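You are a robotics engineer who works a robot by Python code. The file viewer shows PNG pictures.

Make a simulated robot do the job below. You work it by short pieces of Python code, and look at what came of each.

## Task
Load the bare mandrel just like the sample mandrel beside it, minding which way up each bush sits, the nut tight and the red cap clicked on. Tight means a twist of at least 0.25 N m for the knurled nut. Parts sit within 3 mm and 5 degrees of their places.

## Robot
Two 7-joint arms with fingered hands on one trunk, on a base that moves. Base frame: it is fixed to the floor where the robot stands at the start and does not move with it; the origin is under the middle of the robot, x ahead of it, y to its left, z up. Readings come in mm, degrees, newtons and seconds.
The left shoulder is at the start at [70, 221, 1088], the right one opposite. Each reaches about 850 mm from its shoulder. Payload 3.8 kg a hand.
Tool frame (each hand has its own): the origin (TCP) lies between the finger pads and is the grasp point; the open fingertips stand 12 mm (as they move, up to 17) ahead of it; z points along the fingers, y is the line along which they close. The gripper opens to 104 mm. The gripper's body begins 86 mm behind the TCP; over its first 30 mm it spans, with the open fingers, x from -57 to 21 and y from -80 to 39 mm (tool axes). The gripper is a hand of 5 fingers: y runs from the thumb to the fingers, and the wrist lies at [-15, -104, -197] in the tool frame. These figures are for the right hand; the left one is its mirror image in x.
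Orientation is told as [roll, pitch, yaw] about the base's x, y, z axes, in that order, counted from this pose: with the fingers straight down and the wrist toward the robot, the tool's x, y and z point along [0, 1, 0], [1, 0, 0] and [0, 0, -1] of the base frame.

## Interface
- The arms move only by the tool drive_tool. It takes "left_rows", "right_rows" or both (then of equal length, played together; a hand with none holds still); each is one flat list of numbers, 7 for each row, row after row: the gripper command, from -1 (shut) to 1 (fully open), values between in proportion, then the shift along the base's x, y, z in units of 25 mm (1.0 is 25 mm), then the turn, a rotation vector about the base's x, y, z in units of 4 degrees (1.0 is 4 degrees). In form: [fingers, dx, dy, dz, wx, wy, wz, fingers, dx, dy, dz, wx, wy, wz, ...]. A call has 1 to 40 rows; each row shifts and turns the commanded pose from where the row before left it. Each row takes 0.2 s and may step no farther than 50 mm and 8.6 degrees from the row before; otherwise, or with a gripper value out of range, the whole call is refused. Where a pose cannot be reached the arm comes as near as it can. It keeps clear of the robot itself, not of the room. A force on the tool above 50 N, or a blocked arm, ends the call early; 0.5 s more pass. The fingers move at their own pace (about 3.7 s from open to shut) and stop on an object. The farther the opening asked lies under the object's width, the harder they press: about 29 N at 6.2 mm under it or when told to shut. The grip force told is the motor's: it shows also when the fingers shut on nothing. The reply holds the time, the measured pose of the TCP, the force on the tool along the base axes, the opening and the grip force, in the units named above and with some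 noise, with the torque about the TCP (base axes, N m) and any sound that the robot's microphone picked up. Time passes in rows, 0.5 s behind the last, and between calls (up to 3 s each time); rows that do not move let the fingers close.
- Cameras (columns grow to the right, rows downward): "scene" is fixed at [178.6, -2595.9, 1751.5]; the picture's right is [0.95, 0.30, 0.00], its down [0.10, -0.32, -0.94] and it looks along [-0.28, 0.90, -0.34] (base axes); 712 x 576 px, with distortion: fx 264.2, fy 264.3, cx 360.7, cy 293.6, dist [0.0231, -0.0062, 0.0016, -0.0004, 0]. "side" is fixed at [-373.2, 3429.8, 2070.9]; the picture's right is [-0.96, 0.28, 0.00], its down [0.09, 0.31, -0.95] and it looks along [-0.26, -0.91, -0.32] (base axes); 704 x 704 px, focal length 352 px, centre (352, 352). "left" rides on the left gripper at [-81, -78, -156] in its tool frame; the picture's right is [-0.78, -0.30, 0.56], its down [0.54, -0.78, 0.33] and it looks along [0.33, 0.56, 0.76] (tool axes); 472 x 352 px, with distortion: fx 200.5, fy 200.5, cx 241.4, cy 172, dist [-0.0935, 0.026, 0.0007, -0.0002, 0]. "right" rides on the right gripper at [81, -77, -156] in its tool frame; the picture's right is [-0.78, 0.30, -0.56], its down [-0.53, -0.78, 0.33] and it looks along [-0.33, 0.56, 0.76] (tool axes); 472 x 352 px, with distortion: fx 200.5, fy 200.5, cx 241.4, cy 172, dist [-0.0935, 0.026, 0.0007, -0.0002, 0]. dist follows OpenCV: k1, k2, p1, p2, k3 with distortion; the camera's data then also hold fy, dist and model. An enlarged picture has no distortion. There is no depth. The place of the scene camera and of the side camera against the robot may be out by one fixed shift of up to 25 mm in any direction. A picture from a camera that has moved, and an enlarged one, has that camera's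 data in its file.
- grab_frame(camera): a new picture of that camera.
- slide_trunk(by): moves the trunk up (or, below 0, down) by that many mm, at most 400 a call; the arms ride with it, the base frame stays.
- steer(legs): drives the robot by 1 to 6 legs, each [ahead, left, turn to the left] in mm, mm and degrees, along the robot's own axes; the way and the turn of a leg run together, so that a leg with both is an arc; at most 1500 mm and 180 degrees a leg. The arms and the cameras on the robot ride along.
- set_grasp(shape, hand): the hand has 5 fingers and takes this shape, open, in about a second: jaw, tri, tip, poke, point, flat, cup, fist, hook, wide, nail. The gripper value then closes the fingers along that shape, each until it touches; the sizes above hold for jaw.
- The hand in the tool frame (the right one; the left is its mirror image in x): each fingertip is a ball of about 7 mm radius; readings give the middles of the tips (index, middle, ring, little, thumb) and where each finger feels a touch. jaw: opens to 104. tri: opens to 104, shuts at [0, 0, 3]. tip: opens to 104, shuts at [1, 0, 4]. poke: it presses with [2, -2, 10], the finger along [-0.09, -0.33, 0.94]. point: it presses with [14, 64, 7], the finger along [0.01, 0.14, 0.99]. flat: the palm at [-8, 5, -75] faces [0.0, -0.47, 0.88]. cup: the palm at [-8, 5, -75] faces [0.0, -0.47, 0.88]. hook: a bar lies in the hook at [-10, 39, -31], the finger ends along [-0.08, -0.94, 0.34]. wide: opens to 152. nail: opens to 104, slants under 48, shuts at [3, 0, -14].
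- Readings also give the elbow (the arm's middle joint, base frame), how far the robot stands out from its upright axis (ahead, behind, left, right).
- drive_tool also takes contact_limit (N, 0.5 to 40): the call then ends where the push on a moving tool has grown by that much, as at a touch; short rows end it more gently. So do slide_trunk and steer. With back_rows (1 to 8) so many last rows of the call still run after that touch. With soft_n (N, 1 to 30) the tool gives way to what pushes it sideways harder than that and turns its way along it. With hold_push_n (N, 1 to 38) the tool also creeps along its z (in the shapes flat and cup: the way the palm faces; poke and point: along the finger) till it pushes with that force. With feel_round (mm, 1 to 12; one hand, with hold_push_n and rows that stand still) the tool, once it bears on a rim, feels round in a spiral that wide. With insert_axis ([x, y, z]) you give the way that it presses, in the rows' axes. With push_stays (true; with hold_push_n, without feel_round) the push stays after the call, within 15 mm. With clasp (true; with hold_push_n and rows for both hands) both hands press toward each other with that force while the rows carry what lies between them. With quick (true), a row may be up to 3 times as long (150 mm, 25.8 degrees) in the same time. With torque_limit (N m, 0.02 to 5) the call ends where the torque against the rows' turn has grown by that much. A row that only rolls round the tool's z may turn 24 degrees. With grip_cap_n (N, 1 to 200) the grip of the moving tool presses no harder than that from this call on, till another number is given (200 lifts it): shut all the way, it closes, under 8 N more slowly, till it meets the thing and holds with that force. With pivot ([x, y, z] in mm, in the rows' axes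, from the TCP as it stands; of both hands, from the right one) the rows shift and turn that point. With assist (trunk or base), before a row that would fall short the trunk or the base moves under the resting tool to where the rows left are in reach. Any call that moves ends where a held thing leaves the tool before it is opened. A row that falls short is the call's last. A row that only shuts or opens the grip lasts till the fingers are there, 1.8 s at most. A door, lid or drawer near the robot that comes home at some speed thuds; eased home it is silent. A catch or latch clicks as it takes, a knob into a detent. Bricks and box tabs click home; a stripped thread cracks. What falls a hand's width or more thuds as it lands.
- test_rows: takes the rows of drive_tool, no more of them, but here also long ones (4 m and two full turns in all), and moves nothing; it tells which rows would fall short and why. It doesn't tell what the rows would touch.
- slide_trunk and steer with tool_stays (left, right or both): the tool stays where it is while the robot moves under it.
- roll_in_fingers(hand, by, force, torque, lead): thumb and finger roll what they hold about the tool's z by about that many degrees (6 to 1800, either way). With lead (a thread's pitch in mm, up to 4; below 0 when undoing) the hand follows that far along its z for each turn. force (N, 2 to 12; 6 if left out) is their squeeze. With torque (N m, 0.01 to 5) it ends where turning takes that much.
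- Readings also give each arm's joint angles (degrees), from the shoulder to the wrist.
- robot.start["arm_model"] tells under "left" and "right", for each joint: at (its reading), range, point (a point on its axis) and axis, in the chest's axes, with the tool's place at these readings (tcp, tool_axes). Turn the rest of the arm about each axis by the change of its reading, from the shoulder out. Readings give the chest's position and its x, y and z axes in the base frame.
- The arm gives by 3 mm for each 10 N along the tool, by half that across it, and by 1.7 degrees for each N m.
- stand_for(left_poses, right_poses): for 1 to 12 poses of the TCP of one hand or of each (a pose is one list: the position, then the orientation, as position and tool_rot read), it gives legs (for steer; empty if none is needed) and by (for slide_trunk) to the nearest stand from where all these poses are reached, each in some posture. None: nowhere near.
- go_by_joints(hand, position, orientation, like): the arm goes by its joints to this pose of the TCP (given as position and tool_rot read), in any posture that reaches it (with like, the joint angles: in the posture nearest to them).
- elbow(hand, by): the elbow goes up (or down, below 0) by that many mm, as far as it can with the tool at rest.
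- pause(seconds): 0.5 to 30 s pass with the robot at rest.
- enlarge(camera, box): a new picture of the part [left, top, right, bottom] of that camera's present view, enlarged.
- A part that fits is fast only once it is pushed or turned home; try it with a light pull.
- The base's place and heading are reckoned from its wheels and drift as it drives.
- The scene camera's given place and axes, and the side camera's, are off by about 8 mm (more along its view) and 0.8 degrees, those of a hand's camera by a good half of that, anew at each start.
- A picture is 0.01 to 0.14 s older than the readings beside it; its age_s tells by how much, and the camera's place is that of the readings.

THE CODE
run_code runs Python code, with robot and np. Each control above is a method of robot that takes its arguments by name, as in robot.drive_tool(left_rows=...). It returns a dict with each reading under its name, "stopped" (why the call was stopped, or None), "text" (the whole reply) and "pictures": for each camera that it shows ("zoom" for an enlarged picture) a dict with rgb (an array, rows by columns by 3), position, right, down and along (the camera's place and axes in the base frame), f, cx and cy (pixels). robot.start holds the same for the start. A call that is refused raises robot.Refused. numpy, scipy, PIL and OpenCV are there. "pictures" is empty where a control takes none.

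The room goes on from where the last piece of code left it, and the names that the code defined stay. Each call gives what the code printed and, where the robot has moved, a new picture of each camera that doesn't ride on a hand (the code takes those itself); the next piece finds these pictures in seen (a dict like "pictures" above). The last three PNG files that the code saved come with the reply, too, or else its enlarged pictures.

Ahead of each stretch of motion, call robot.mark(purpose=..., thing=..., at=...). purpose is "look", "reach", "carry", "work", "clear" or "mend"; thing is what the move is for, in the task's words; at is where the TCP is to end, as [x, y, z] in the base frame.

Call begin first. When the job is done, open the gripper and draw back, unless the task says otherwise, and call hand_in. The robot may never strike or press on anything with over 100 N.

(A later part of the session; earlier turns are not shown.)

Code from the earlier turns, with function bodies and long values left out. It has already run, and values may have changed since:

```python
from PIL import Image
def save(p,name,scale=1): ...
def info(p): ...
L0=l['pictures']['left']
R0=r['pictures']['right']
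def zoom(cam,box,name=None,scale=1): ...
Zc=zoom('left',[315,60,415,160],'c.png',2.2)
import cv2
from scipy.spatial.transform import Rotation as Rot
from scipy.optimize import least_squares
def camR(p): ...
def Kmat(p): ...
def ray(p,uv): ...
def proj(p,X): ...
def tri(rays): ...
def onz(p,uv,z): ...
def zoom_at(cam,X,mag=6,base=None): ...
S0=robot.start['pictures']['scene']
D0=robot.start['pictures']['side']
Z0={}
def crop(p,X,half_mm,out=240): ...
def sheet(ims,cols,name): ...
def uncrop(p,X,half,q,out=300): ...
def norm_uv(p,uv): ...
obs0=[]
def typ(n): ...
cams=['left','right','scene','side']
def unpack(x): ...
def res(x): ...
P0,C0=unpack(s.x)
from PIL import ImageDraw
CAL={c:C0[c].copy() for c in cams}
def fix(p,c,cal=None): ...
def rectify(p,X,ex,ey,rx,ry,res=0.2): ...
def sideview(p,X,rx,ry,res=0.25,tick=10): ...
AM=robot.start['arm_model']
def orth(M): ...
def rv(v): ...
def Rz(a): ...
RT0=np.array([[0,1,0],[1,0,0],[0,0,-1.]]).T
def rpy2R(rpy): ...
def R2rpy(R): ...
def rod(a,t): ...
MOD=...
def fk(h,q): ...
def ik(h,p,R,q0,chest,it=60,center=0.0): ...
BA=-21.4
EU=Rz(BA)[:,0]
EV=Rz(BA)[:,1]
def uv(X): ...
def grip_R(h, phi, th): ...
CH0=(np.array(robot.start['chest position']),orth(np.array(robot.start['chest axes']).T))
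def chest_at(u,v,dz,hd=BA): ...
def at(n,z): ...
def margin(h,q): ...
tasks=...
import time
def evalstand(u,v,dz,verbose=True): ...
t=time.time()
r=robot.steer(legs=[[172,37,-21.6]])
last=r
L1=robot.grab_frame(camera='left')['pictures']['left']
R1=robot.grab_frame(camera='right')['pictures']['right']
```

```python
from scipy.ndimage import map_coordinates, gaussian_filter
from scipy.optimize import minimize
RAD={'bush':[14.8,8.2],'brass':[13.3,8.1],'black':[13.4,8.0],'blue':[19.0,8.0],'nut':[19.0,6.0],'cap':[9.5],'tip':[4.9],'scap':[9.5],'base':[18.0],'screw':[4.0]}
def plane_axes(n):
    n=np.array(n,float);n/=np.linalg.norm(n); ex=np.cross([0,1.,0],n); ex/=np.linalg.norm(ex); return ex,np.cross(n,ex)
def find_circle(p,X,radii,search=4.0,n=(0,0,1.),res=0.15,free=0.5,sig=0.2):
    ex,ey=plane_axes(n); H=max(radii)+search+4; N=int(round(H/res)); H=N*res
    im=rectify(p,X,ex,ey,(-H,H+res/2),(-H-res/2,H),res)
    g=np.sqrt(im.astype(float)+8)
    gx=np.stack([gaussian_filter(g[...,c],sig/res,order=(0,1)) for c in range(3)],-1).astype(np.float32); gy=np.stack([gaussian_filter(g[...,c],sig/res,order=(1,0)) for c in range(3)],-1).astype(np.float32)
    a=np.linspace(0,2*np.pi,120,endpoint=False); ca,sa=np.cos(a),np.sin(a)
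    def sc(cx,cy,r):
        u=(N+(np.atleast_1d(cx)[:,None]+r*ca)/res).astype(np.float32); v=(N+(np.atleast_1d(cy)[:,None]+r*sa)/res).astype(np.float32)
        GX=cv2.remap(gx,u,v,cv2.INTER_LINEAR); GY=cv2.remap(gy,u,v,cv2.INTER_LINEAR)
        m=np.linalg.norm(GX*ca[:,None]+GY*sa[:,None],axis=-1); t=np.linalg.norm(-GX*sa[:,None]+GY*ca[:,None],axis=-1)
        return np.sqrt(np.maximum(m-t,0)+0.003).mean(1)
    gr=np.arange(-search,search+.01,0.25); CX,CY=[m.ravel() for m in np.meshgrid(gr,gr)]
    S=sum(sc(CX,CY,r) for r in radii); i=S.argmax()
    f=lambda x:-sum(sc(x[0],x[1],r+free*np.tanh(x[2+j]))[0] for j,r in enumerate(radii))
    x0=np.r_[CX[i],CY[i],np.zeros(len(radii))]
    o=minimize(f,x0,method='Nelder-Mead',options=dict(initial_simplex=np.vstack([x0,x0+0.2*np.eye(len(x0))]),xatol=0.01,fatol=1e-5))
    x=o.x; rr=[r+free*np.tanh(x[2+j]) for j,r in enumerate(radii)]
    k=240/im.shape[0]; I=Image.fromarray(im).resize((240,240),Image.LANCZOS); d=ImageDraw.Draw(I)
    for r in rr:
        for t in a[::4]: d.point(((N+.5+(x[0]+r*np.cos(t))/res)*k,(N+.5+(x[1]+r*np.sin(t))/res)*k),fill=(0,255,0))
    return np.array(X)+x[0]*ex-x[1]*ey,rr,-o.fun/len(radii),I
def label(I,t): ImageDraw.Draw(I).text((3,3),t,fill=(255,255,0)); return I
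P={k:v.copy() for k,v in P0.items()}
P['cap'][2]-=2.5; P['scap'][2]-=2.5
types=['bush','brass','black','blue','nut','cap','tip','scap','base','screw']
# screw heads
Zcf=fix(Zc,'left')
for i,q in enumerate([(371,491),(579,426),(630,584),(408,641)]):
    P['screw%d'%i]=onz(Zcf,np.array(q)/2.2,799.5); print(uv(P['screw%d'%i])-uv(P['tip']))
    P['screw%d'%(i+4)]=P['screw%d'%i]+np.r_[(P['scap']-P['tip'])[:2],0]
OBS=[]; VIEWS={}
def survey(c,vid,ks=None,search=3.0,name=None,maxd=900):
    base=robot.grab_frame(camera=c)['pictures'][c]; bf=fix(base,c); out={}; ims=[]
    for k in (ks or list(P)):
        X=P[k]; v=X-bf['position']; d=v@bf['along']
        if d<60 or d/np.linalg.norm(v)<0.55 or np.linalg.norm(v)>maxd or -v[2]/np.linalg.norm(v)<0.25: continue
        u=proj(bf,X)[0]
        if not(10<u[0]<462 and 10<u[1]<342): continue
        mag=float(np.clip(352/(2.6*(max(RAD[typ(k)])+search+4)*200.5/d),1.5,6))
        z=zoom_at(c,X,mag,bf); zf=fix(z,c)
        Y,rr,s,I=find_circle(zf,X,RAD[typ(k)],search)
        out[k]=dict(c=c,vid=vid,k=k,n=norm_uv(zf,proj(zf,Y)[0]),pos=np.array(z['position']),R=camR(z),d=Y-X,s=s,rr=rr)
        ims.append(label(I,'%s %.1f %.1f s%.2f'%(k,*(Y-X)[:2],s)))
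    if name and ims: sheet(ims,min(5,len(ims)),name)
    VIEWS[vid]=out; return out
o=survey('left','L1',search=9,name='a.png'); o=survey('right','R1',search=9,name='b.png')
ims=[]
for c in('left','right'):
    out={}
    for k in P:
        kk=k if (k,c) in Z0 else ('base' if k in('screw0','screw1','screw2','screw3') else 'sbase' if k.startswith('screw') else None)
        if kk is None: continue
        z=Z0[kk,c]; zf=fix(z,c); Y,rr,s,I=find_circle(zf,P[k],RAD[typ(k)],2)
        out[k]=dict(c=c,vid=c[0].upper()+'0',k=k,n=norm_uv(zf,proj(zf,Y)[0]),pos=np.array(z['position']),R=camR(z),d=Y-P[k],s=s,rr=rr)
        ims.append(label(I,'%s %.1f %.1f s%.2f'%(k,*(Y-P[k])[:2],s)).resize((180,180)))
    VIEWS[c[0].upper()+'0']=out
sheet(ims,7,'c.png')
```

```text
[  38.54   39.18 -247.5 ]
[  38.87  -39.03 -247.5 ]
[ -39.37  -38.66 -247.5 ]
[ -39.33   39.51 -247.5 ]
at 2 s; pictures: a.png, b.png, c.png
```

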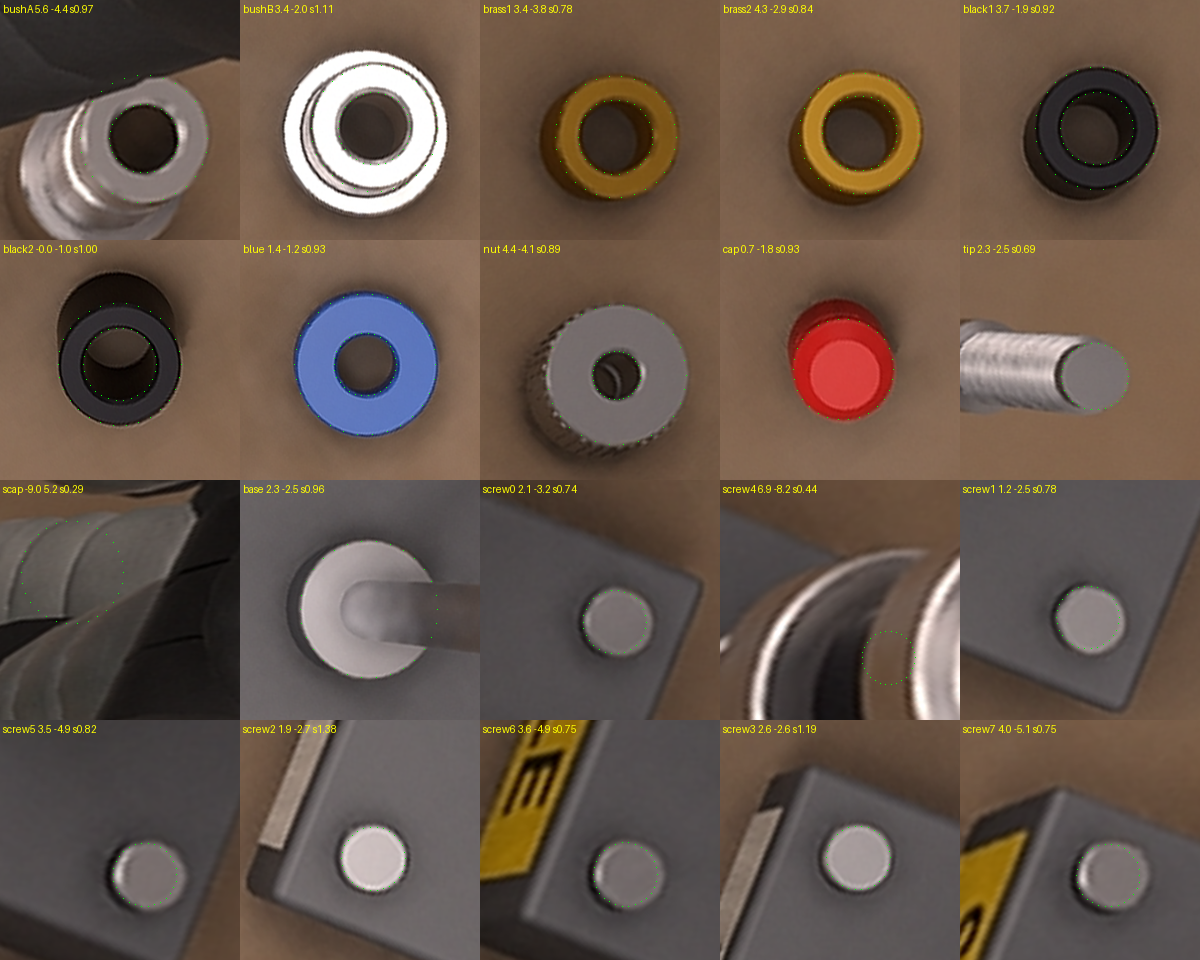

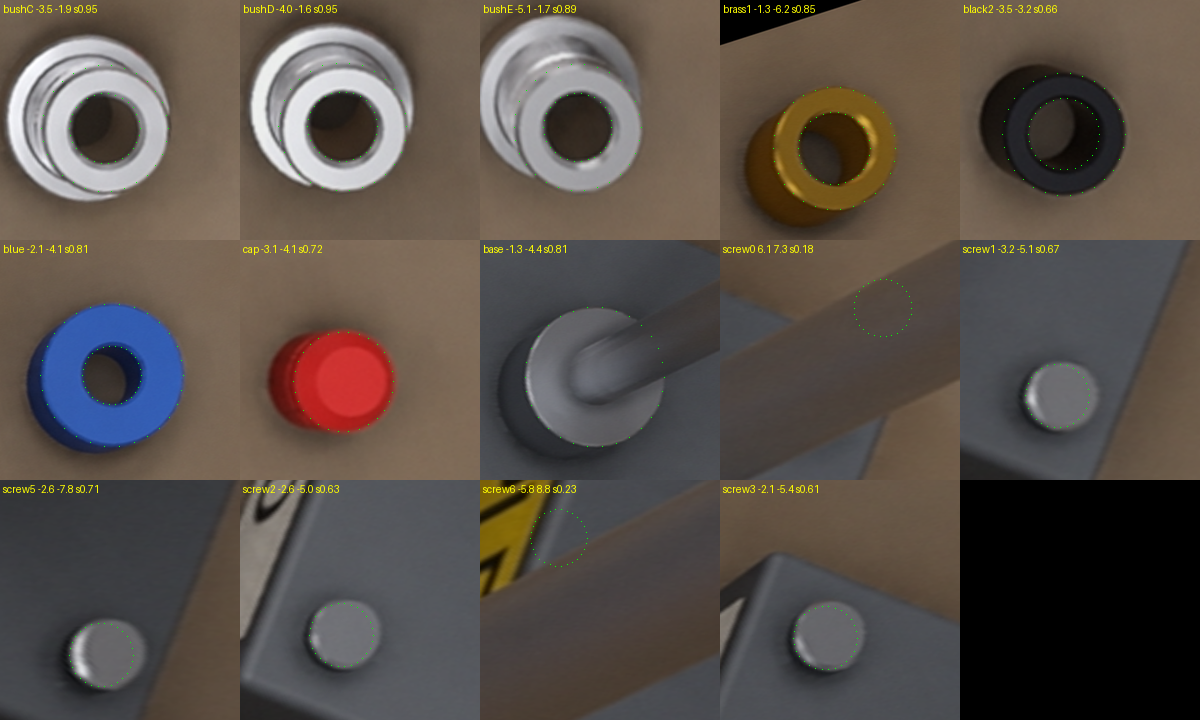

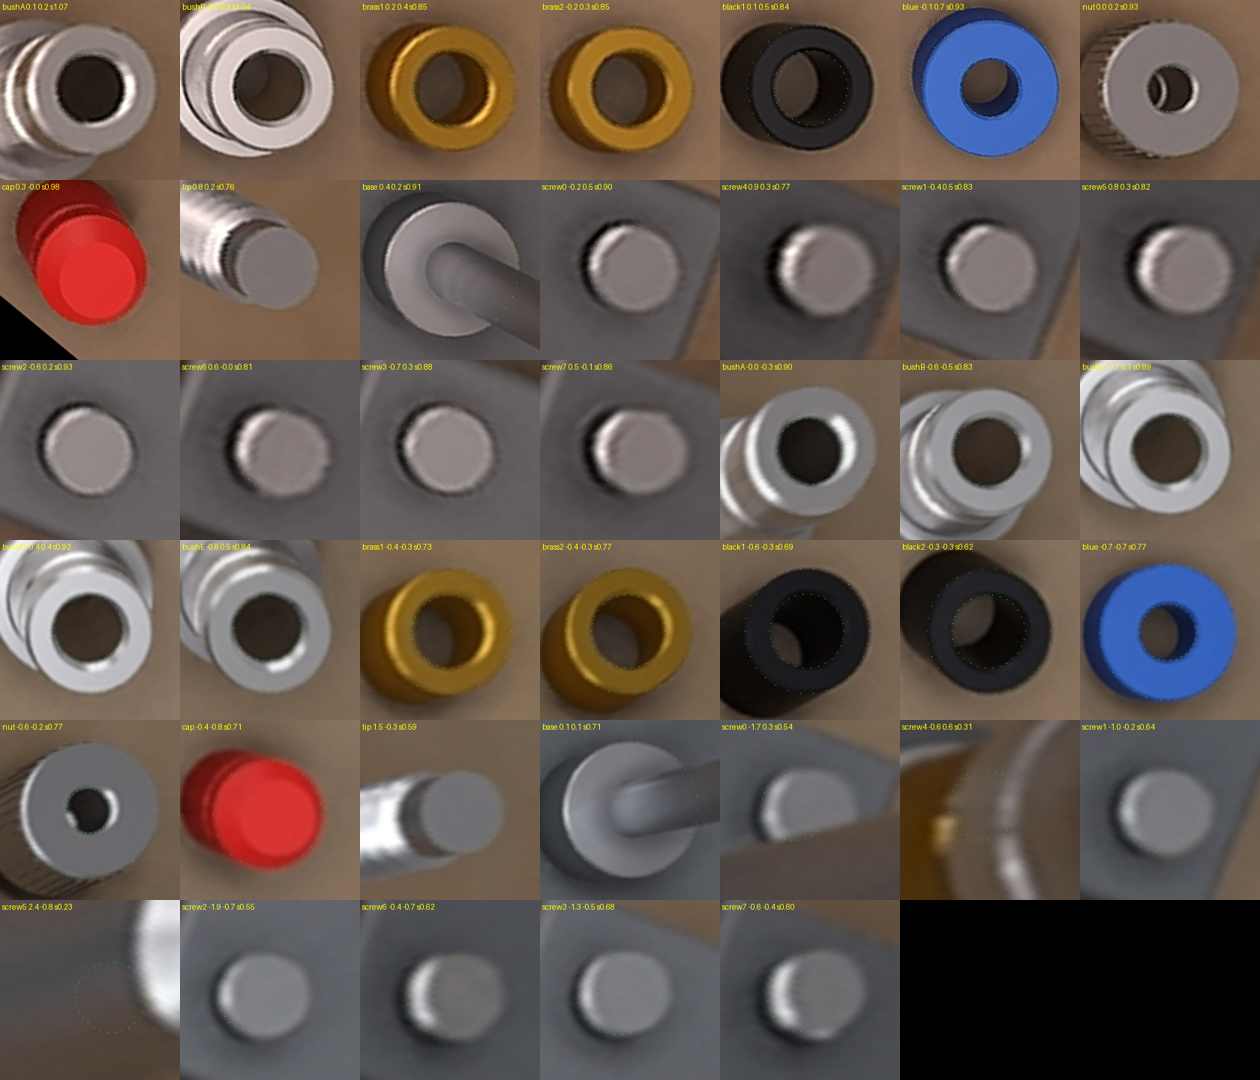

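```python
MNT={'left':(np.array([-81,-78,-156.]),orth(np.array([[-0.78,-0.30,0.56],[0.54,-0.78,0.33],[0.33,0.56,0.76]]).T)),'right':(np.array([81,-77,-156.]),orth(np.array([[-0.78,0.30,-0.56],[-0.53,-0.78,0.33],[-0.33,0.56,0.76]]).T))}
def pose(r,h): return np.array(r[h+'_position'],float),rpy2R(r[h+'_tool_rot'])
def chest(r): return np.array(r['chest position'],float),orth(np.array(r['chest axes']).T)
def fkpose(r,h):
    t,R,_,_=fk(h,r[h+'_joint angles']); cp,cR=chest(r); return cR@t+cp,cR@R
def rvd(R): return np.degrees(Rot.from_matrix(R).as_rotvec())
for h,r_,p in[('left',robot.start,L0),('left',last,L1),('right',robot.start,R0),('right',last,R1)]:
    t,R=pose(r_,h); print(h,R.T@(p['position']-t),rvd(R.T@camR(p)@MNT[h][1].T),end=' | fk ')
    t,R=fkpose(r_,h); print(R.T@(p['position']-t),rvd(R.T@camR(p)@MNT[h][1].T))
for a,b in[(L0,R0),(L1,R1)]:
    print(camR(a).T@(b['position']-a['position']),rvd(camR(a).T@camR(b)))
for i in range(3):
    g=robot.grab_frame(camera='left'); p=g['pictures']['left']; print(list(g.keys()),p['position'],p['along'].tolist())
```

```text
left [ -81.27  -75.99 -156.74] [-0.09 -0.06 -0.18] | fk [ -80.12  -75.63 -156.85] [ 0.01 -0.04 -0.25]
left [ -80.26  -78.14 -156.14] [ 0.07  0.03 -0.22] | fk [ -81.46  -77.53 -155.29] [ 0.02  0.12 -0.21]
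right [  80.8   -77.43 -156.04] [-0.07 -0.04  0.01] | fk [  81.8   -76.73 -155.66] [-0.19 -0.   -0.01]
right [  81.07  -76.53 -155.19] [ 0.09 -0.25  0.02] | fk [  79.78  -76.37 -154.16] [ 0.17 -0.07  0.01]
[ 264.24  -44.83 -110.77] [  0.3   41.4  -66.22]
[ 263.93  -46.55 -110.16] [ -0.02  41.55 -66.36]
['stopped', 'text', 'taken', 'pictures'] [ 567.5 -173.2 1420. ] [0.6415, 0.0988, -0.7607]
['stopped', 'text', 'taken', 'pictures'] [ 567.5 -173.2 1420. ] [0.6415, 0.0988, -0.7607]
['stopped', 'text', 'taken', 'pictures'] [ 567.5 -173.2 1420. ] [0.6415, 0.0988, -0.7607]
at 2 s; pictures: none, as the robot has not moved
```

```python
RAD['screw']=[4.5]
survey('left','L1',search=9); survey('right','R1',search=9)
for c in('left','right'):
    for k in list(VIEWS[c[0].upper()+'0']):
        if k.startswith('screw'):
            z=Z0['base' if int(k[-1])<4 else 'sbase',c]; zf=fix(z,c); Y,rr,s,I=find_circle(zf,P[k],RAD['screw'],2)
            VIEWS[c[0].upper()+'0'][k].update(n=norm_uv(zf,proj(zf,Y)[0]),s=s)
del VIEWS['R0']['screw0']
for c in('scene','side'):
    VIEWS[c]={nm:dict(c=c,vid=c,k=nm,n=n,pos=pos,R=R,s=1) for cc,nm,n,pos,R in obs0 if cc==c and nm not in('cap','scap')}
ODO=np.zeros(3); VC={}
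def BAfit(verbose=True,use=None):
    global P,CAL,ODO,VC
    ob=[o for v in VIEWS if (use is None or v in use) for o in VIEWS[v].values() if o['s']>0.5]
    nm=[n for n in P if n!='base']; vids=sorted({o['vid'] for o in ob})
    ki=np.array([nm.index('tip' if o['k']=='base' else o['k']) for o in ob]); ti=np.array([types.index(typ(o['k'])) for o in ob]); ci=np.array([cams.index(o['c']) for o in ob]); vi=np.array([vids.index(o['vid']) for o in ob])
    N=np.array([o['n'] for o in ob]); pos=np.array([o['pos'] for o in ob]); R=np.array([o['R'] for o in ob]); old=np.array([o['vid'] in('L0','R0') for o in ob])
    dist=np.array([np.linalg.norm(P[o['k']]-o['pos']) for o in ob]); sg=np.where(ci<2,0.2+0.0004*dist,0.7)
    a=2*len(nm); b=a+len(types); c_=b+24; d_=c_+3
    z0=[P[[n for n in P if typ(n)==t][0]][2] for t in types]
    x0=np.r_[np.concatenate([P[n][:2] for n in nm]),z0,np.concatenate([CAL[c] for c in cams]),ODO,np.concatenate([VC.get(v,np.zeros(6)) for v in vids])]
    def rs(x):
        X=np.c_[x[:a].reshape(-1,2)[ki],x[a:b][ti]]; C=x[b:c_].reshape(4,6); od=x[c_:d_]; V=x[d_:].reshape(-1,6)
        X=np.where(old[:,None],X@Rz(od[2]).T+[od[0],od[1],0],X)
        D=C[ci]+V[vi]; Xc=np.einsum('ni,nij->nj',X-pos,R)-D[:,:3]; Xc=Rot.from_rotvec(np.radians(D[:,3:])).inv().apply(Xc)
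        e=(Xc[:,:2]-N*Xc[:,2:])/sg[:,None]; e=e/(1+(e/3)**2)**.25
        return np.r_[e.ravel(),(C[:2]/[3,3,4,.4,.4,.4]).ravel(),(C[2:]/[20,20,20,1,1,1]).ravel(),od/[6,6,.6],(V/[.7,.7,.7,.11,.11,.11]).ravel(),(x[:b]-x0[:b])/100]
    s=least_squares(rs,x0); x=s.x; sd=np.sqrt(np.diag(np.linalg.inv(s.jac.T@s.jac)))
    for i,n in enumerate(nm): P[n]=np.r_[x[2*i:2*i+2],x[a+types.index(typ(n))]]
    P['base']=np.r_[P['tip'][:2],x[a+types.index('base')]]
    for i,c in enumerate(cams): CAL[c]=x[b+6*i:b+6*i+6]
    ODO=x[c_:d_]; VC={v:x[d_+6*i:d_+6*i+6] for i,v in enumerate(vids)}
    e=s.fun[:2*len(ob)].reshape(-1,2); it=nm.index('tip')
    print('rms %.2f'%np.sqrt((e**2).mean()),'tip',P['tip'],sd[2*it:2*it+2],sd[a+types.index('tip')].round(2),'basez %.2f bushz %.2f'%(P['base'][2],P['bushA'][2]))
    if verbose:
        for i,c in enumerate(cams[:2]): print(c,CAL[c],sd[b+6*i:b+6*i+6])
        print('odo',ODO,'outl',[(o['vid'],o['k'],ee.round(1).tolist()) for o,ee in zip(ob,e) if np.abs(ee).max()>2.2])
        for v in list(VIEWS)[-4:]:
            if v in VC: print(v,VC[v])
BAfit()
for n in P: print(n,P[n])
r=robot.set_grasp(shape='tip',hand='right'); print(r['text']); last=r
save(robot.grab_frame(camera='right')['pictures']['right'],'a.png',2)
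S0f=lambda:fix(S0,'scene'); D0f=lambda:fix(D0,'side')
save(zoom_at('scene',pose(r,'right')[0]+[0,0,60],12,S0f()),'b.png',1.3); save(zoom_at('side',pose(r,'right')[0]+[0,0,60],16,D0f()),'c.png',1.2)
```

```text
rms 0.37 tip [ 749.66 -190.45 1048.83] [2.85 2.53] 3.07 basez 809.85 bushz 804.46
left [ 2.95  0.22 -6.8  -0.3  -0.08 -0.21] [2.28 2.25 2.68 0.15 0.12 0.17]
right [-2.22 -4.25  3.23 -0.12  0.26 -0.44] [2.28 2.25 2.73 0.16 0.14 0.17]
odo [-2.15 -2.7   0.49] outl []
L0 [ 0.04  0.05  0.03  0.02 -0.03  0.02]
R0 [-0.14  0.02  0.22 -0.08  0.04 -0.06]
scene [-0.02 -0.   -0.    0.   -0.01 -0.01]
side [-0.01  0.01 -0.01 -0.    0.01  0.  ]
bushA [891.36  91.94 804.46]
bushB [ 627.95 -122.3   804.46]
bushC [ 510.71 -460.86  804.46]
bushD [ 465.32 -538.33  804.46]
bushE [ 525.57 -599.43  804.46]
brass1 [831.49 -95.45 786.34]
brass2 [745.19  25.   786.34]
black1 [685.52 -64.31 793.67]
black2 [ 589.38 -467.08  793.67]
blue [ 616.05 -251.86  788.84]
nut [887.78   1.1  792.06]
cap [ 621.51 -379.83  790.4 ]
tip [ 749.66 -190.45 1048.83]
scap [ 960.35  -86.6  1050.29]
base [ 749.66 -190.45  809.85]
screw0 [ 799.54 -168.56  800.95]
screw4 [1011.36  -69.6   800.95]
screw1 [ 770.82 -241.2   800.95]
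screw5 [ 982.07 -142.04  800.95]
screw2 [ 698.43 -212.45  800.95]
screw6 [ 909.63 -113.2   800.95]
screw3 [ 727.25 -139.78  800.95]
screw7 [938.66 -40.71 800.95]
clock: 3.1
left_position: [671.2, -129.2, 1263.0]
left_tool_rot: [0.0, 0.0, -22.3]
left_wrist_force: [-0.3, -0.7, -0.5]
left_moment: [-0.01, 0.01, 0.0]
left_gripper_width: 103.7
left_grip_force: 0.0
left_shape: jaw
left_fingertips: [[-6.3, 58.2, 2.7], [11.0, 58.8, 4.2], [27.8, 60.3, 0.6], [43.5, 57.2, -18.1], [-0.3, -58.7, 2.6]]
left_joint angles: [128.9, 20.1, -58.1, 78.3, 73.5, -115.2, 51.9]
left_elbow: [583.3, 162.3, 1227.8]
right_position: [413.2, -485.1, 1216.1]
right_tool_rot: [0.1, 0.0, -22.3]
right_wrist_force: [-0.1, 0.1, 0.7]
right_moment: [0.01, 0.0, 0.0]
right_gripper_width: 97.8
right_grip_force: 0.0
right_shape: tip
right_fingertips: [[0.1, 58.4, 1.9], [-8.6, -3.6, -46.1], [-25.5, -6.6, -50.4], [-36.7, -9.3, -56.5], [-0.3, -59.4, 2.4]]
right_joint angles: [118.1, 73.4, -45.2, 104.4, 90.2, -115.3, 28.6]
right_elbow: [139.8, -516.0, 1139.7]
trunk travel left (down, up): [-173.0, 284.0]
robot x, y, heading: [180.4, 5.4, -22.7]
stands out: [583.0, 359.0, 377.0, 566.0]
chest position: [206.6, -7.3, 1096.0]
chest axes: [[0.9043, -0.3717, -0.2098], [0.3802, 0.9249, 0.0001], [0.194, -0.0799, 0.9777]]
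at 4 s; pictures: scene, side, a.png, b.png, c.png
```

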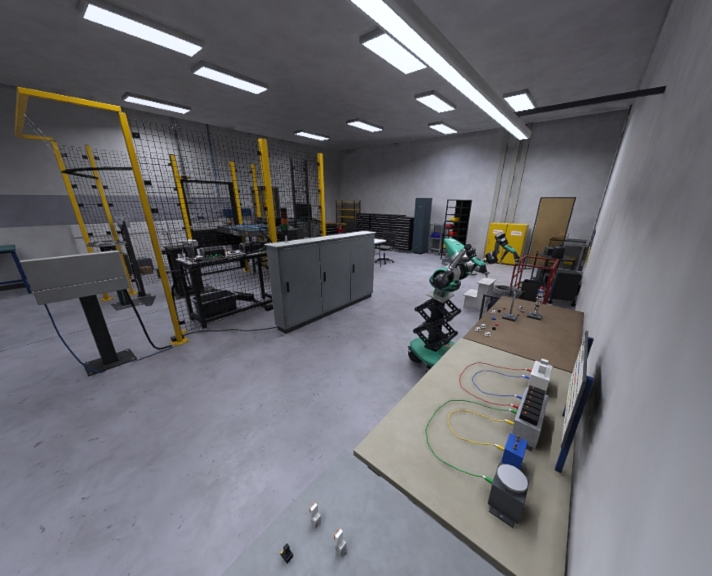

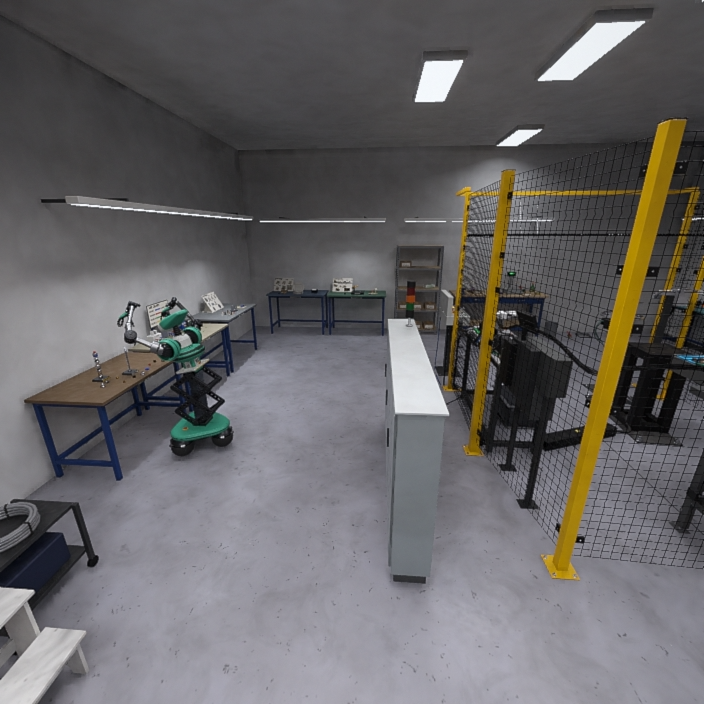

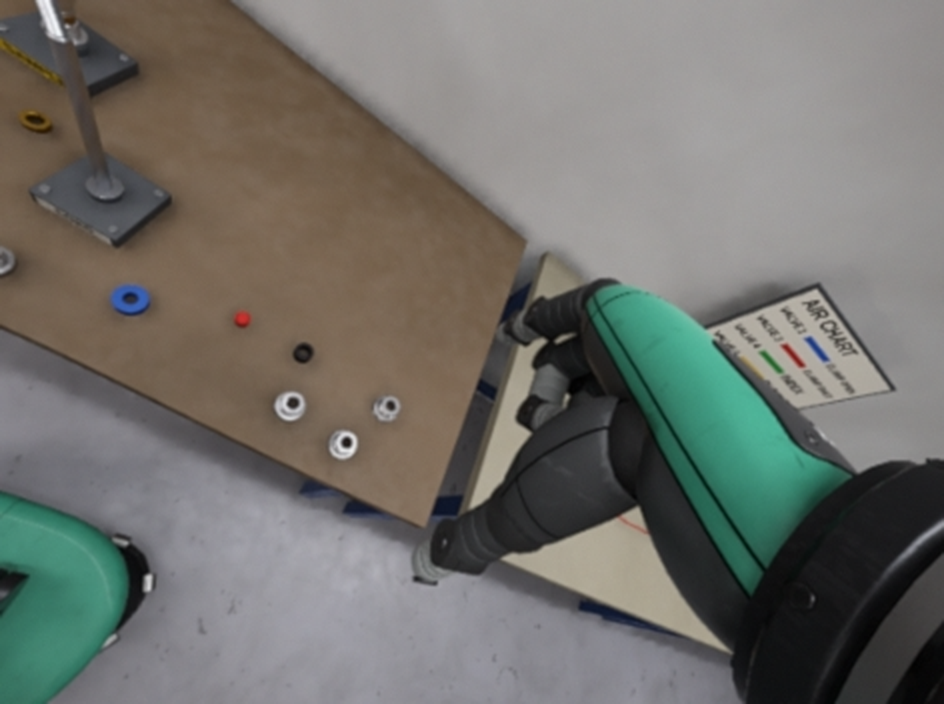

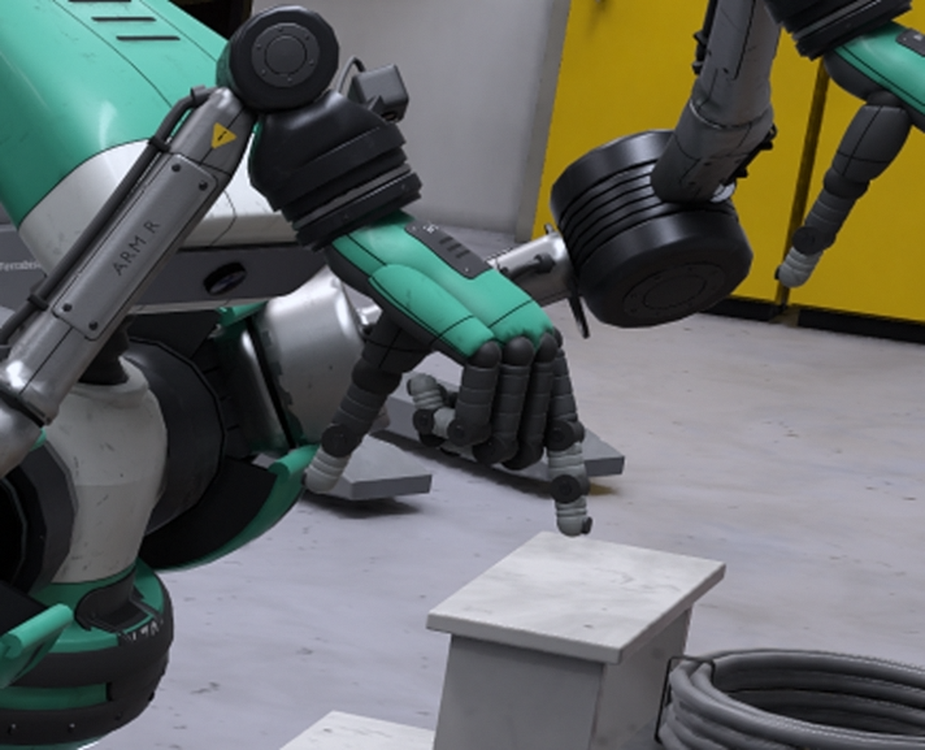

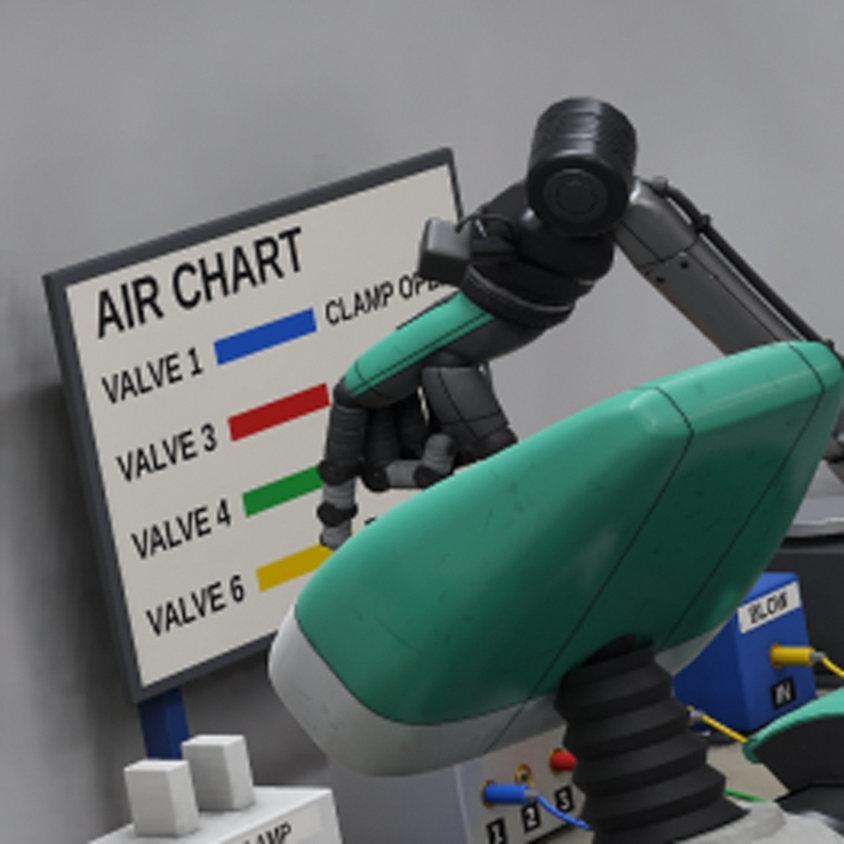

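```python
def unit(v): v=np.array(v,float); return v/np.linalg.norm(v)
def G(w): return float(np.clip(2*w/104-1,-1,1))
def ease(t,a=0.3):
    # smooth start and end, even speed between
    t=np.clip(t,0,1); v=1/(1-a)
    up=lambda x: v*(x/2-a/(2*np.pi)*np.sin(np.pi*x/a))
    return up(t) if t<a else (1-up(1-t) if t>1-a else v*(t-a/2))
CMD={'left':[np.array([671.,-129.2,1263.5]),rpy2R([0,0,-22.3]),1.0],'right':[np.array([412.3,-484.8,1216.5]),rpy2R([0,0,-22.3]),1.0]}
def path(h,segs,grips=None,n=None,start=None):
    """segs: (position or None, rotation or None, first row, last row[, ease]); they may overlap, which rounds the corners."""
    p0,R0_,g0=start or CMD[h]; p=p0; R=R0_; L=[]
    for s in segs:
        dp=np.zeros(3) if s[0] is None else np.array(s[0],float)-p
        if s[1] is None: w=np.zeros(3)
        elif np.shape(s[1])==(3,): w=np.radians(s[1])
        else: w=Rot.from_matrix(s[1]@R.T).as_rotvec()
        p=p+dp; R=rv(w)@R; L.append((dp,w,s[2],s[3],s[4] if len(s)>4 else 0.35))
    n=n or int(np.ceil(max(s[3] for s in segs))); out=[]; g=g0
    for i in range(1,n+1):
        p=p0.copy(); R=R0_
        for dp,w,a,b,e in L:
            k=ease((i-a)/(b-a),e); p=p+k*dp; R=rv(k*w)@R
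        if grips and i in grips: g=grips[i]
        out.append((p,R,g))
    return out
def torows(h,pl):
    p,R,_=CMD[h]; rows=[]
    for q,Q,g in pl:
        rows.append(np.r_[g,(q-p)/25,rvd(Q@R.T)/4]); p,R=q,Q
    return np.array(rows)
def peak(rows): return np.linalg.norm(rows[:,1:4],axis=1).max()*25,np.linalg.norm(rows[:,4:],axis=1).max()*4
def test(**pls):
    a={}
    for h,pl in pls.items():
        rows=torows(h,pl); print(h,len(rows),'peak',np.round(peak(rows),1)); a[h+'_rows']=rows.ravel().tolist()
    r=robot.test_rows(**a); print(r['text']); return r
LOG=[]
def brief(r,h):
    t,R=pose(r,h); ft=r[h+'_fingertips']
    print(h[0],'t',r['clock'],'pos',t,'err',t-CMD[h][0],rvd(R@CMD[h][1].T),'F',r[h+'_wrist_force'],'M',r[h+'_moment'],'w',r[h+'_gripper_width'],r[h+'_grip_force'],'tips',ft[0],ft[4])
    print('   q',r[h+'_joint angles'],'elbow',uv(np.array(r[h+'_elbow'])).round(),'chestz',r['chest position'][2],'STOP' if r['stopped'] else '',r['stopped'] or '',{k:v for k,v in r.items() if k not in robot.start})
def run(opts={},**pls):
    global last
    a={h+'_rows':torows(h,pl).ravel().tolist() for h,pl in pls.items()}
    r=robot.drive_tool(**a,**opts); last=r; LOG.append({k:v for k,v in r.items() if k!='pictures'})
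    for h,pl in pls.items():
        CMD[h]=list(pl[-1]); brief(r,h)
    return r
UP=np.array([0,0,1.]); PINCH={'right':np.array([0.3,0,3.5]),'left':np.array([-0.3,0,3.5])}
def at(n,z): return np.r_[P[n][:2],z]
def tcp_for(h,X,R,off=None): return np.array(X)-R@(PINCH[h] if off is None else off)
TZ=P['bushA'][2]-28
Rr=grip_R('right',38,-10); Rl=grip_R('left',36,0)
plr=path('right',[(tcp_for('right',at('bushE',TZ+20+45),Rr),Rr,0,16)],{1:G(54)})
pll=path('left',[(tcp_for('left',at('brass2',1263),Rl),None,0,12),(tcp_for('left',at('brass2',TZ+55),Rl),Rl,1,16)],{1:G(48)})
test(left=pll,right=plr)
```

```text
left 16 peak [49.3  3.7]
right 16 peak [39.   3.8]
every row is in reach
left fingertips at the last pose, as now bent (base frame): [[798.0, 0.0, 835.0], [803.0, 12.0, 824.0], [810.0, 26.0, 817.0], [816.0, 49.0, 824.0], [691.0, 48.0, 832.0]]
right fingertips at the last pose, as now bent (base frame): [[574.0, -631.0, 843.0], [503.0, -631.0, 876.0], [490.0, -644.0, 873.0], [483.0, -654.0, 871.0], [474.0, -569.0, 843.0]]
at 6 s; pictures: scene, side
```

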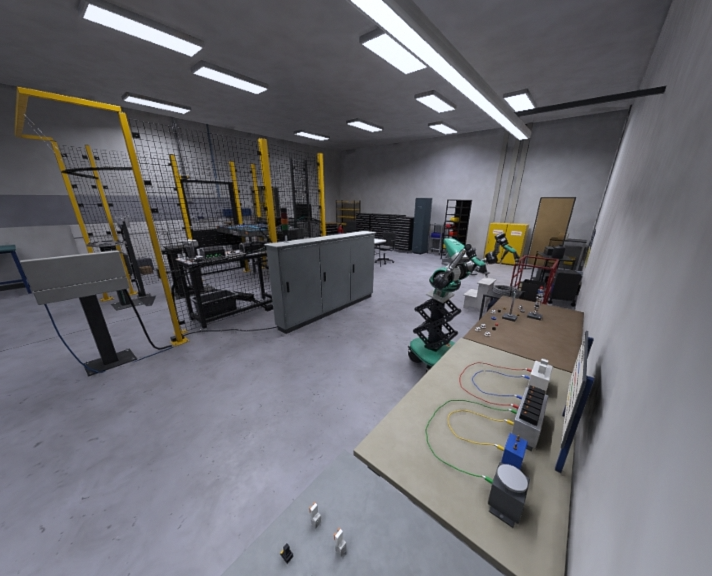

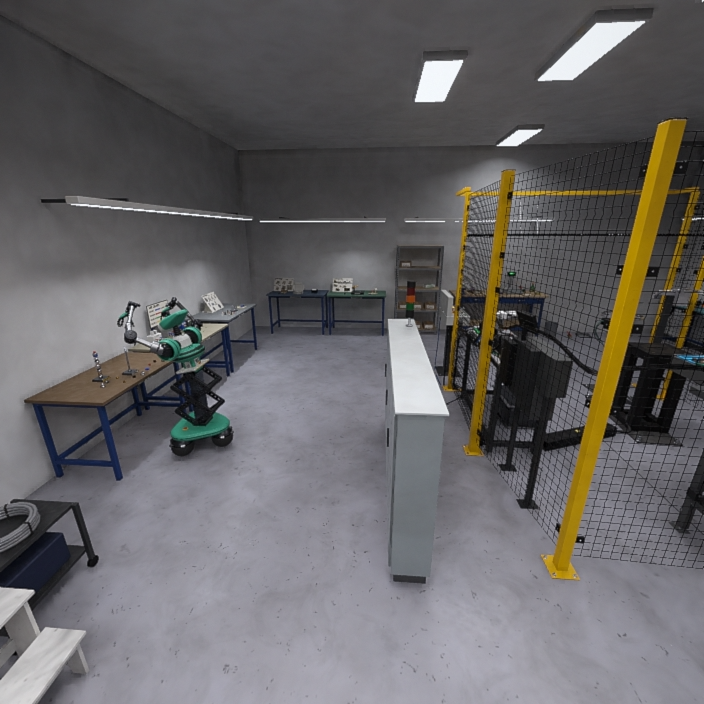

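```python
robot.mark(purpose='reach',thing='first bush (right hand) and first brass spacer (left hand)',at=plr[-1][0].tolist())
r=robot.set_grasp(shape='tip',hand='left')
plr=path('right',[(tcp_for('right',at('bushE',TZ+20+45),Rr),Rr,0,17)],{1:G(54)})
pll=path('left',[(tcp_for('left',at('brass2',1263),Rl),None,0,12),(tcp_for('left',at('brass2',TZ+55),Rl),Rl,1,17)],{1:G(48)})
r=run(left=pll,right=plr)
survey('right','R2',search=7,name='a.png'); survey('left','L2',search=7,name='b.png')
def both(name='c.png'):
    sheet([Image.fromarray(robot.grab_frame(camera=c)['pictures'][c]['rgb']).resize((708,528),Image.LANCZOS) for c in('left','right')],2,name)
both()
```

```text
l t 11.1 pos [747.3  27.3 834.3] err [1.27 0.15 0.18] [ 0.11 -0.26 -0.2 ] F [0.0, 0.4, -0.6] M [0.02, -0.01, -0.02] w 48.4 0.0 tips [0.3, 31.1, 3.8] [0.1, -31.6, 3.0]
   q [71.1, 83.8, -75.1, 115.2, 88.1, -27.6, 39.8] elbow [ 298.  575. 1068.] chestz 1095.7   {"left joints allow a turn about the tool's z of": [0.0, -150.0], "right joints allow a turn about the tool's z of": [140.0, -70.0]}
r t 11.1 pos [ 523.1 -600.5  844.9] err [-1.22  0.97  0.86] [0.05 0.09 0.1 ] F [0.6, 0.4, -1.6] M [0.0, -0.02, -0.01] w 53.3 0.0 tips [-0.2, 34.3, 4.2] [0.4, -35.4, 3.4]
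   q [76.8, 87.6, -79.6, 87.0, 132.3, -36.3, -4.7] elbow [ 262. -444. 1076.] chestz 1095.7   {"left joints allow a turn about the tool's z of": [0.0, -150.0], "right joints allow a turn about the tool's z of": [140.0, -70.0]}
at 11 s; pictures: scene, side, a.png, b.png, c.png
```

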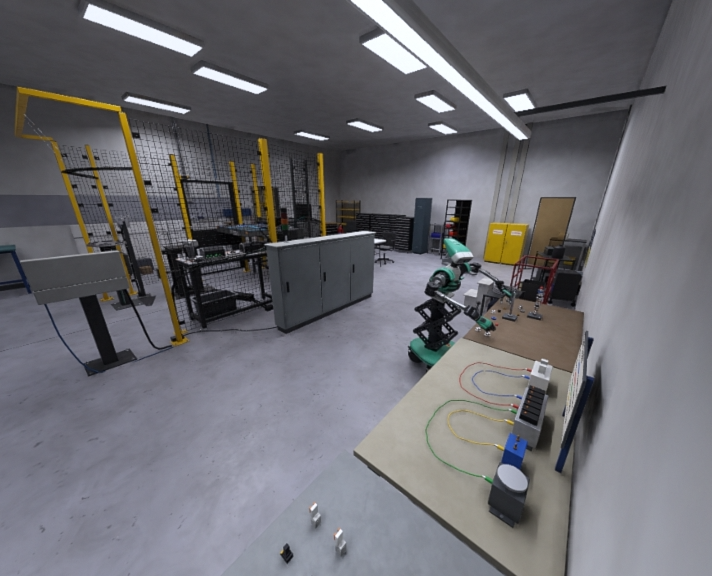

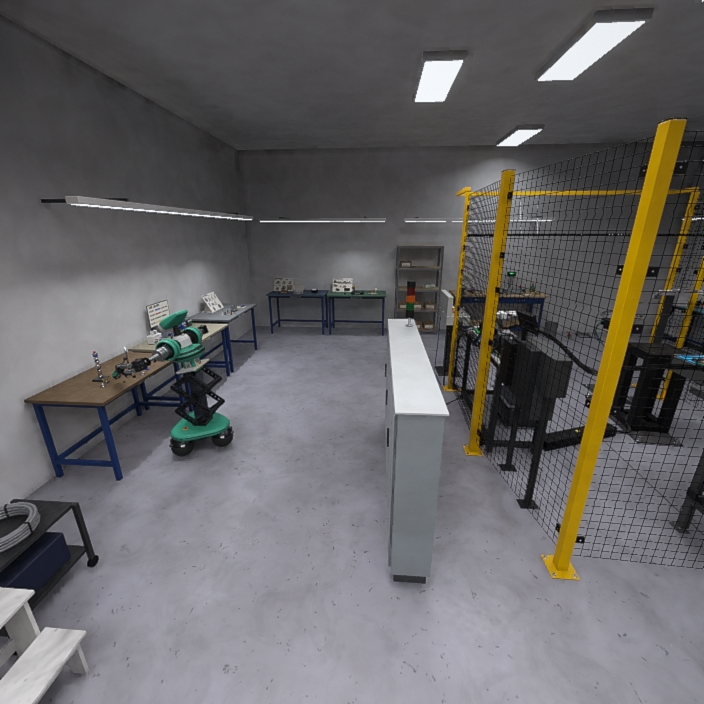

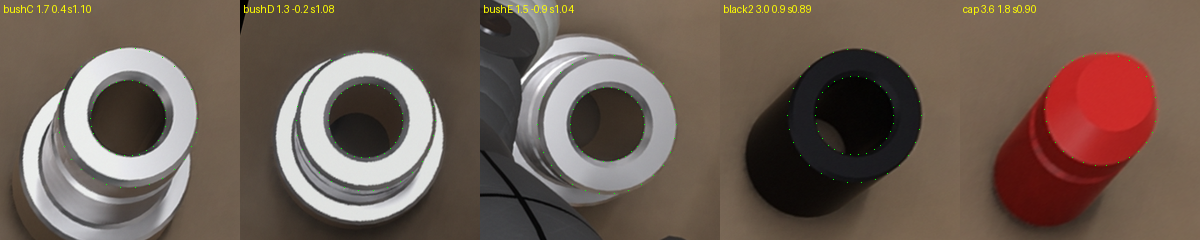

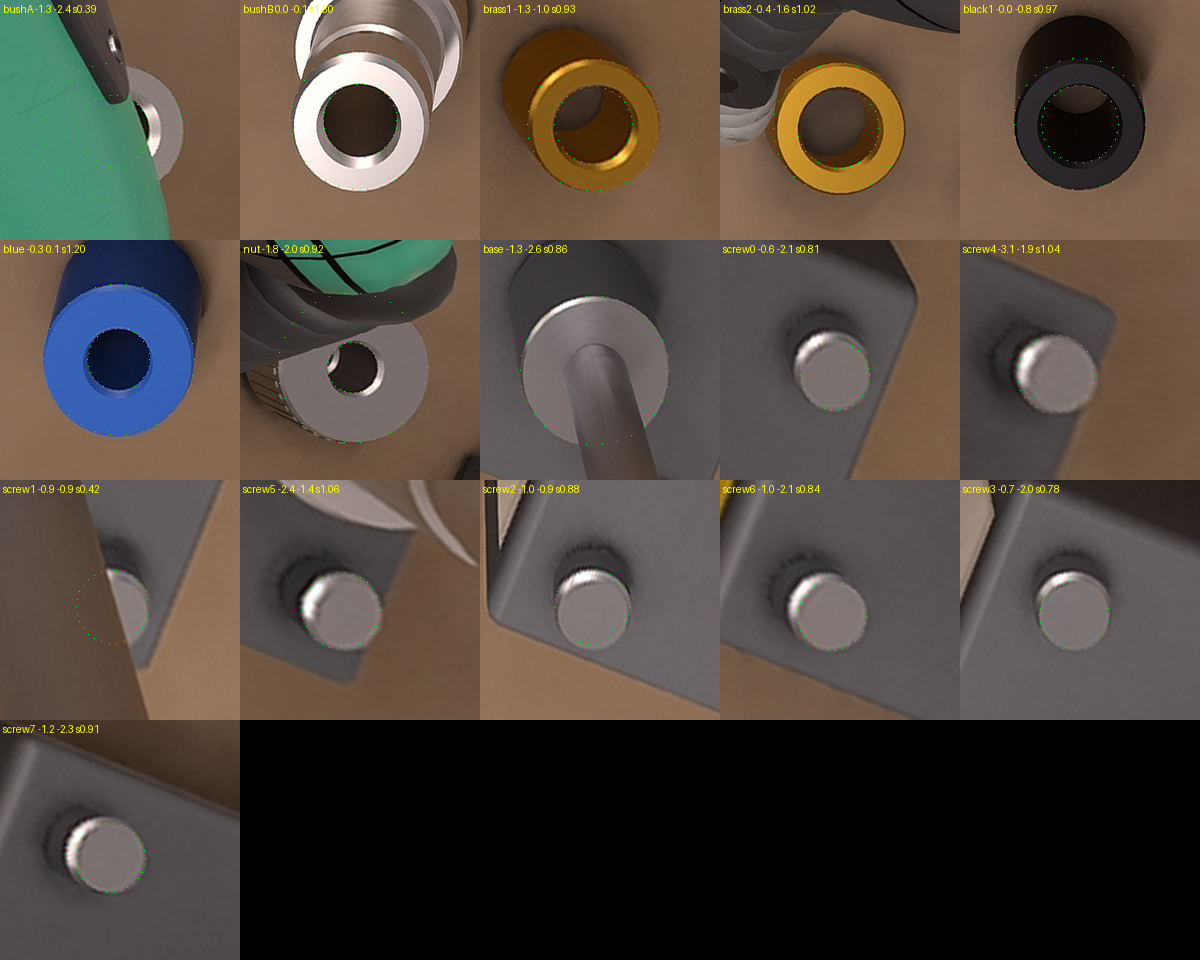

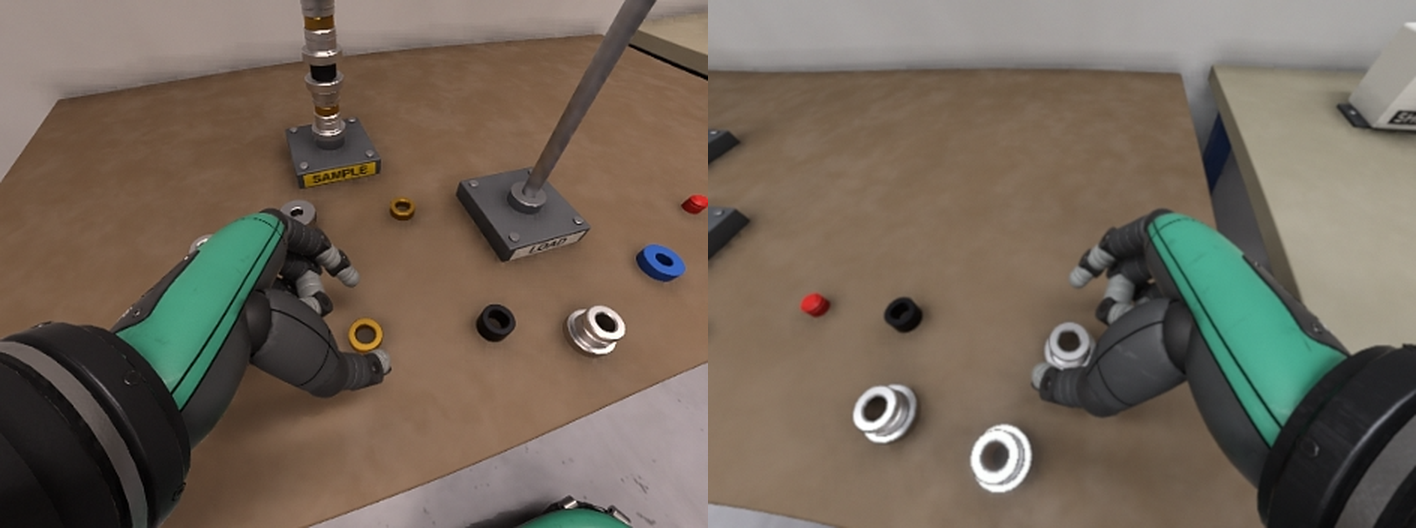

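```python
BAfit(); TZ=P['bushA'][2]-28; print(TZ,P['bushE'])
print({k:np.round(v['rr'],2) for k,v in VIEWS['L2'].items()},{k:np.round(v['rr'],2) for k,v in VIEWS['R2'].items()})
CMD['right'][0]=CMD['right'][0]+[-0.4,0.3,0.3]; CMD['left'][0]=CMD['left'][0]+[0.4,0,0]
T=tcp_for('right',at('bushE',TZ+21),Rr)
robot.mark(purpose='reach',thing='first bush',at=T.tolist())
r=run(right=path('right',[(T,None,0,5,0.5)]))
def look(h,X=None,name='a.png',mag=2.6,half=45,out=480):
    t,R=pose(last,h); X=t+R@PINCH[h] if X is None else np.array(X)
    b=fix(robot.grab_frame(camera=h)['pictures'][h],h)
    zs={h:fix(zoom_at(h,X,mag,b),h),'scene':fix(zoom_at('scene',X,10,S0f()),'scene'),'side':fix(zoom_at('side',X,10,D0f()),'side')}
    if name: sheet([crop(z,X,half,out) for z in zs.values()],3,name)
    return zs
zs=look('right',mag=2.2); survey('right','R3',search=4,name='b.png')
```

```text
rms 0.44 tip [ 748.59 -193.67 1050.59] [2.24 1.47] 1.29 basez 812.56 bushz 805.89
left [ 4.72 -1.77 -8.71 -0.25 -0.14 -0.18] [1.54 1.88 1.91 0.11 0.1  0.13]
right [-0.25 -2.99  2.92 -0.13  0.33 -0.4 ] [1.41 1.81 2.06 0.13 0.11 0.13]
odo [-1.83 -2.82  0.53] outl [('side', 'base', [0.8, -2.5])]
scene [-0.03 -0.    0.    0.   -0.   -0.01]
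side [-0.01  0.01 -0.01 -0.    0.01  0.01]
R2 [-0.08  0.2   0.07 -0.04  0.   -0.06]
L2 [-0.16 -0.09 -0.15 -0.03 -0.06 -0.03]
777.8854610714685 [ 524.42 -601.96  805.89]
{'bushA': array([14.74,  7.72]), 'bushB': array([14.88,  7.93]), 'brass1': array([13.38,  7.85]), 'brass2': array([13.24,  8.18]), 'black1': array([13.44,  7.9 ]), 'blue': array([18.9 ,  7.82]), 'nut': array([18.76,  6.29]), 'base': array([18.]), 'screw0': array([4.46]), 'screw4': array([5.]), 'screw1': array([4.74]), 'screw5': array([5.]), 'screw2': array([4.85]), 'screw6': array([4.46]), 'screw3': array([4.47]), 'screw7': array([4.47])} {'bushC': array([15.04,  8.14]), 'bushD': array([14.99,  7.99]), 'bushE': array([14.94,  8.  ]), 'black2': array([13.65,  8.05]), 'cap': array([9.64])}
r t 12.3 pos [ 524.1 -604.6  800. ] err [ 0.93 -0.6  -1.46] [0.05 0.09 0.1 ] F [0.1, 0.0, 0.7] M [-0.02, 0.02, 0.01] w 53.3 0.1 tips [-0.2, 34.3, 4.2] [0.4, -35.4, 3.4]
   q [72.2, 84.6, -80.8, 83.0, 139.3, -33.0, -13.6] elbow [ 277. -439. 1066.] chestz 1095.8   {"right joints allow a turn about the tool's z of": [0.0, -70.0]}
at 12 s; pictures: scene, side, a.png, b.png
```

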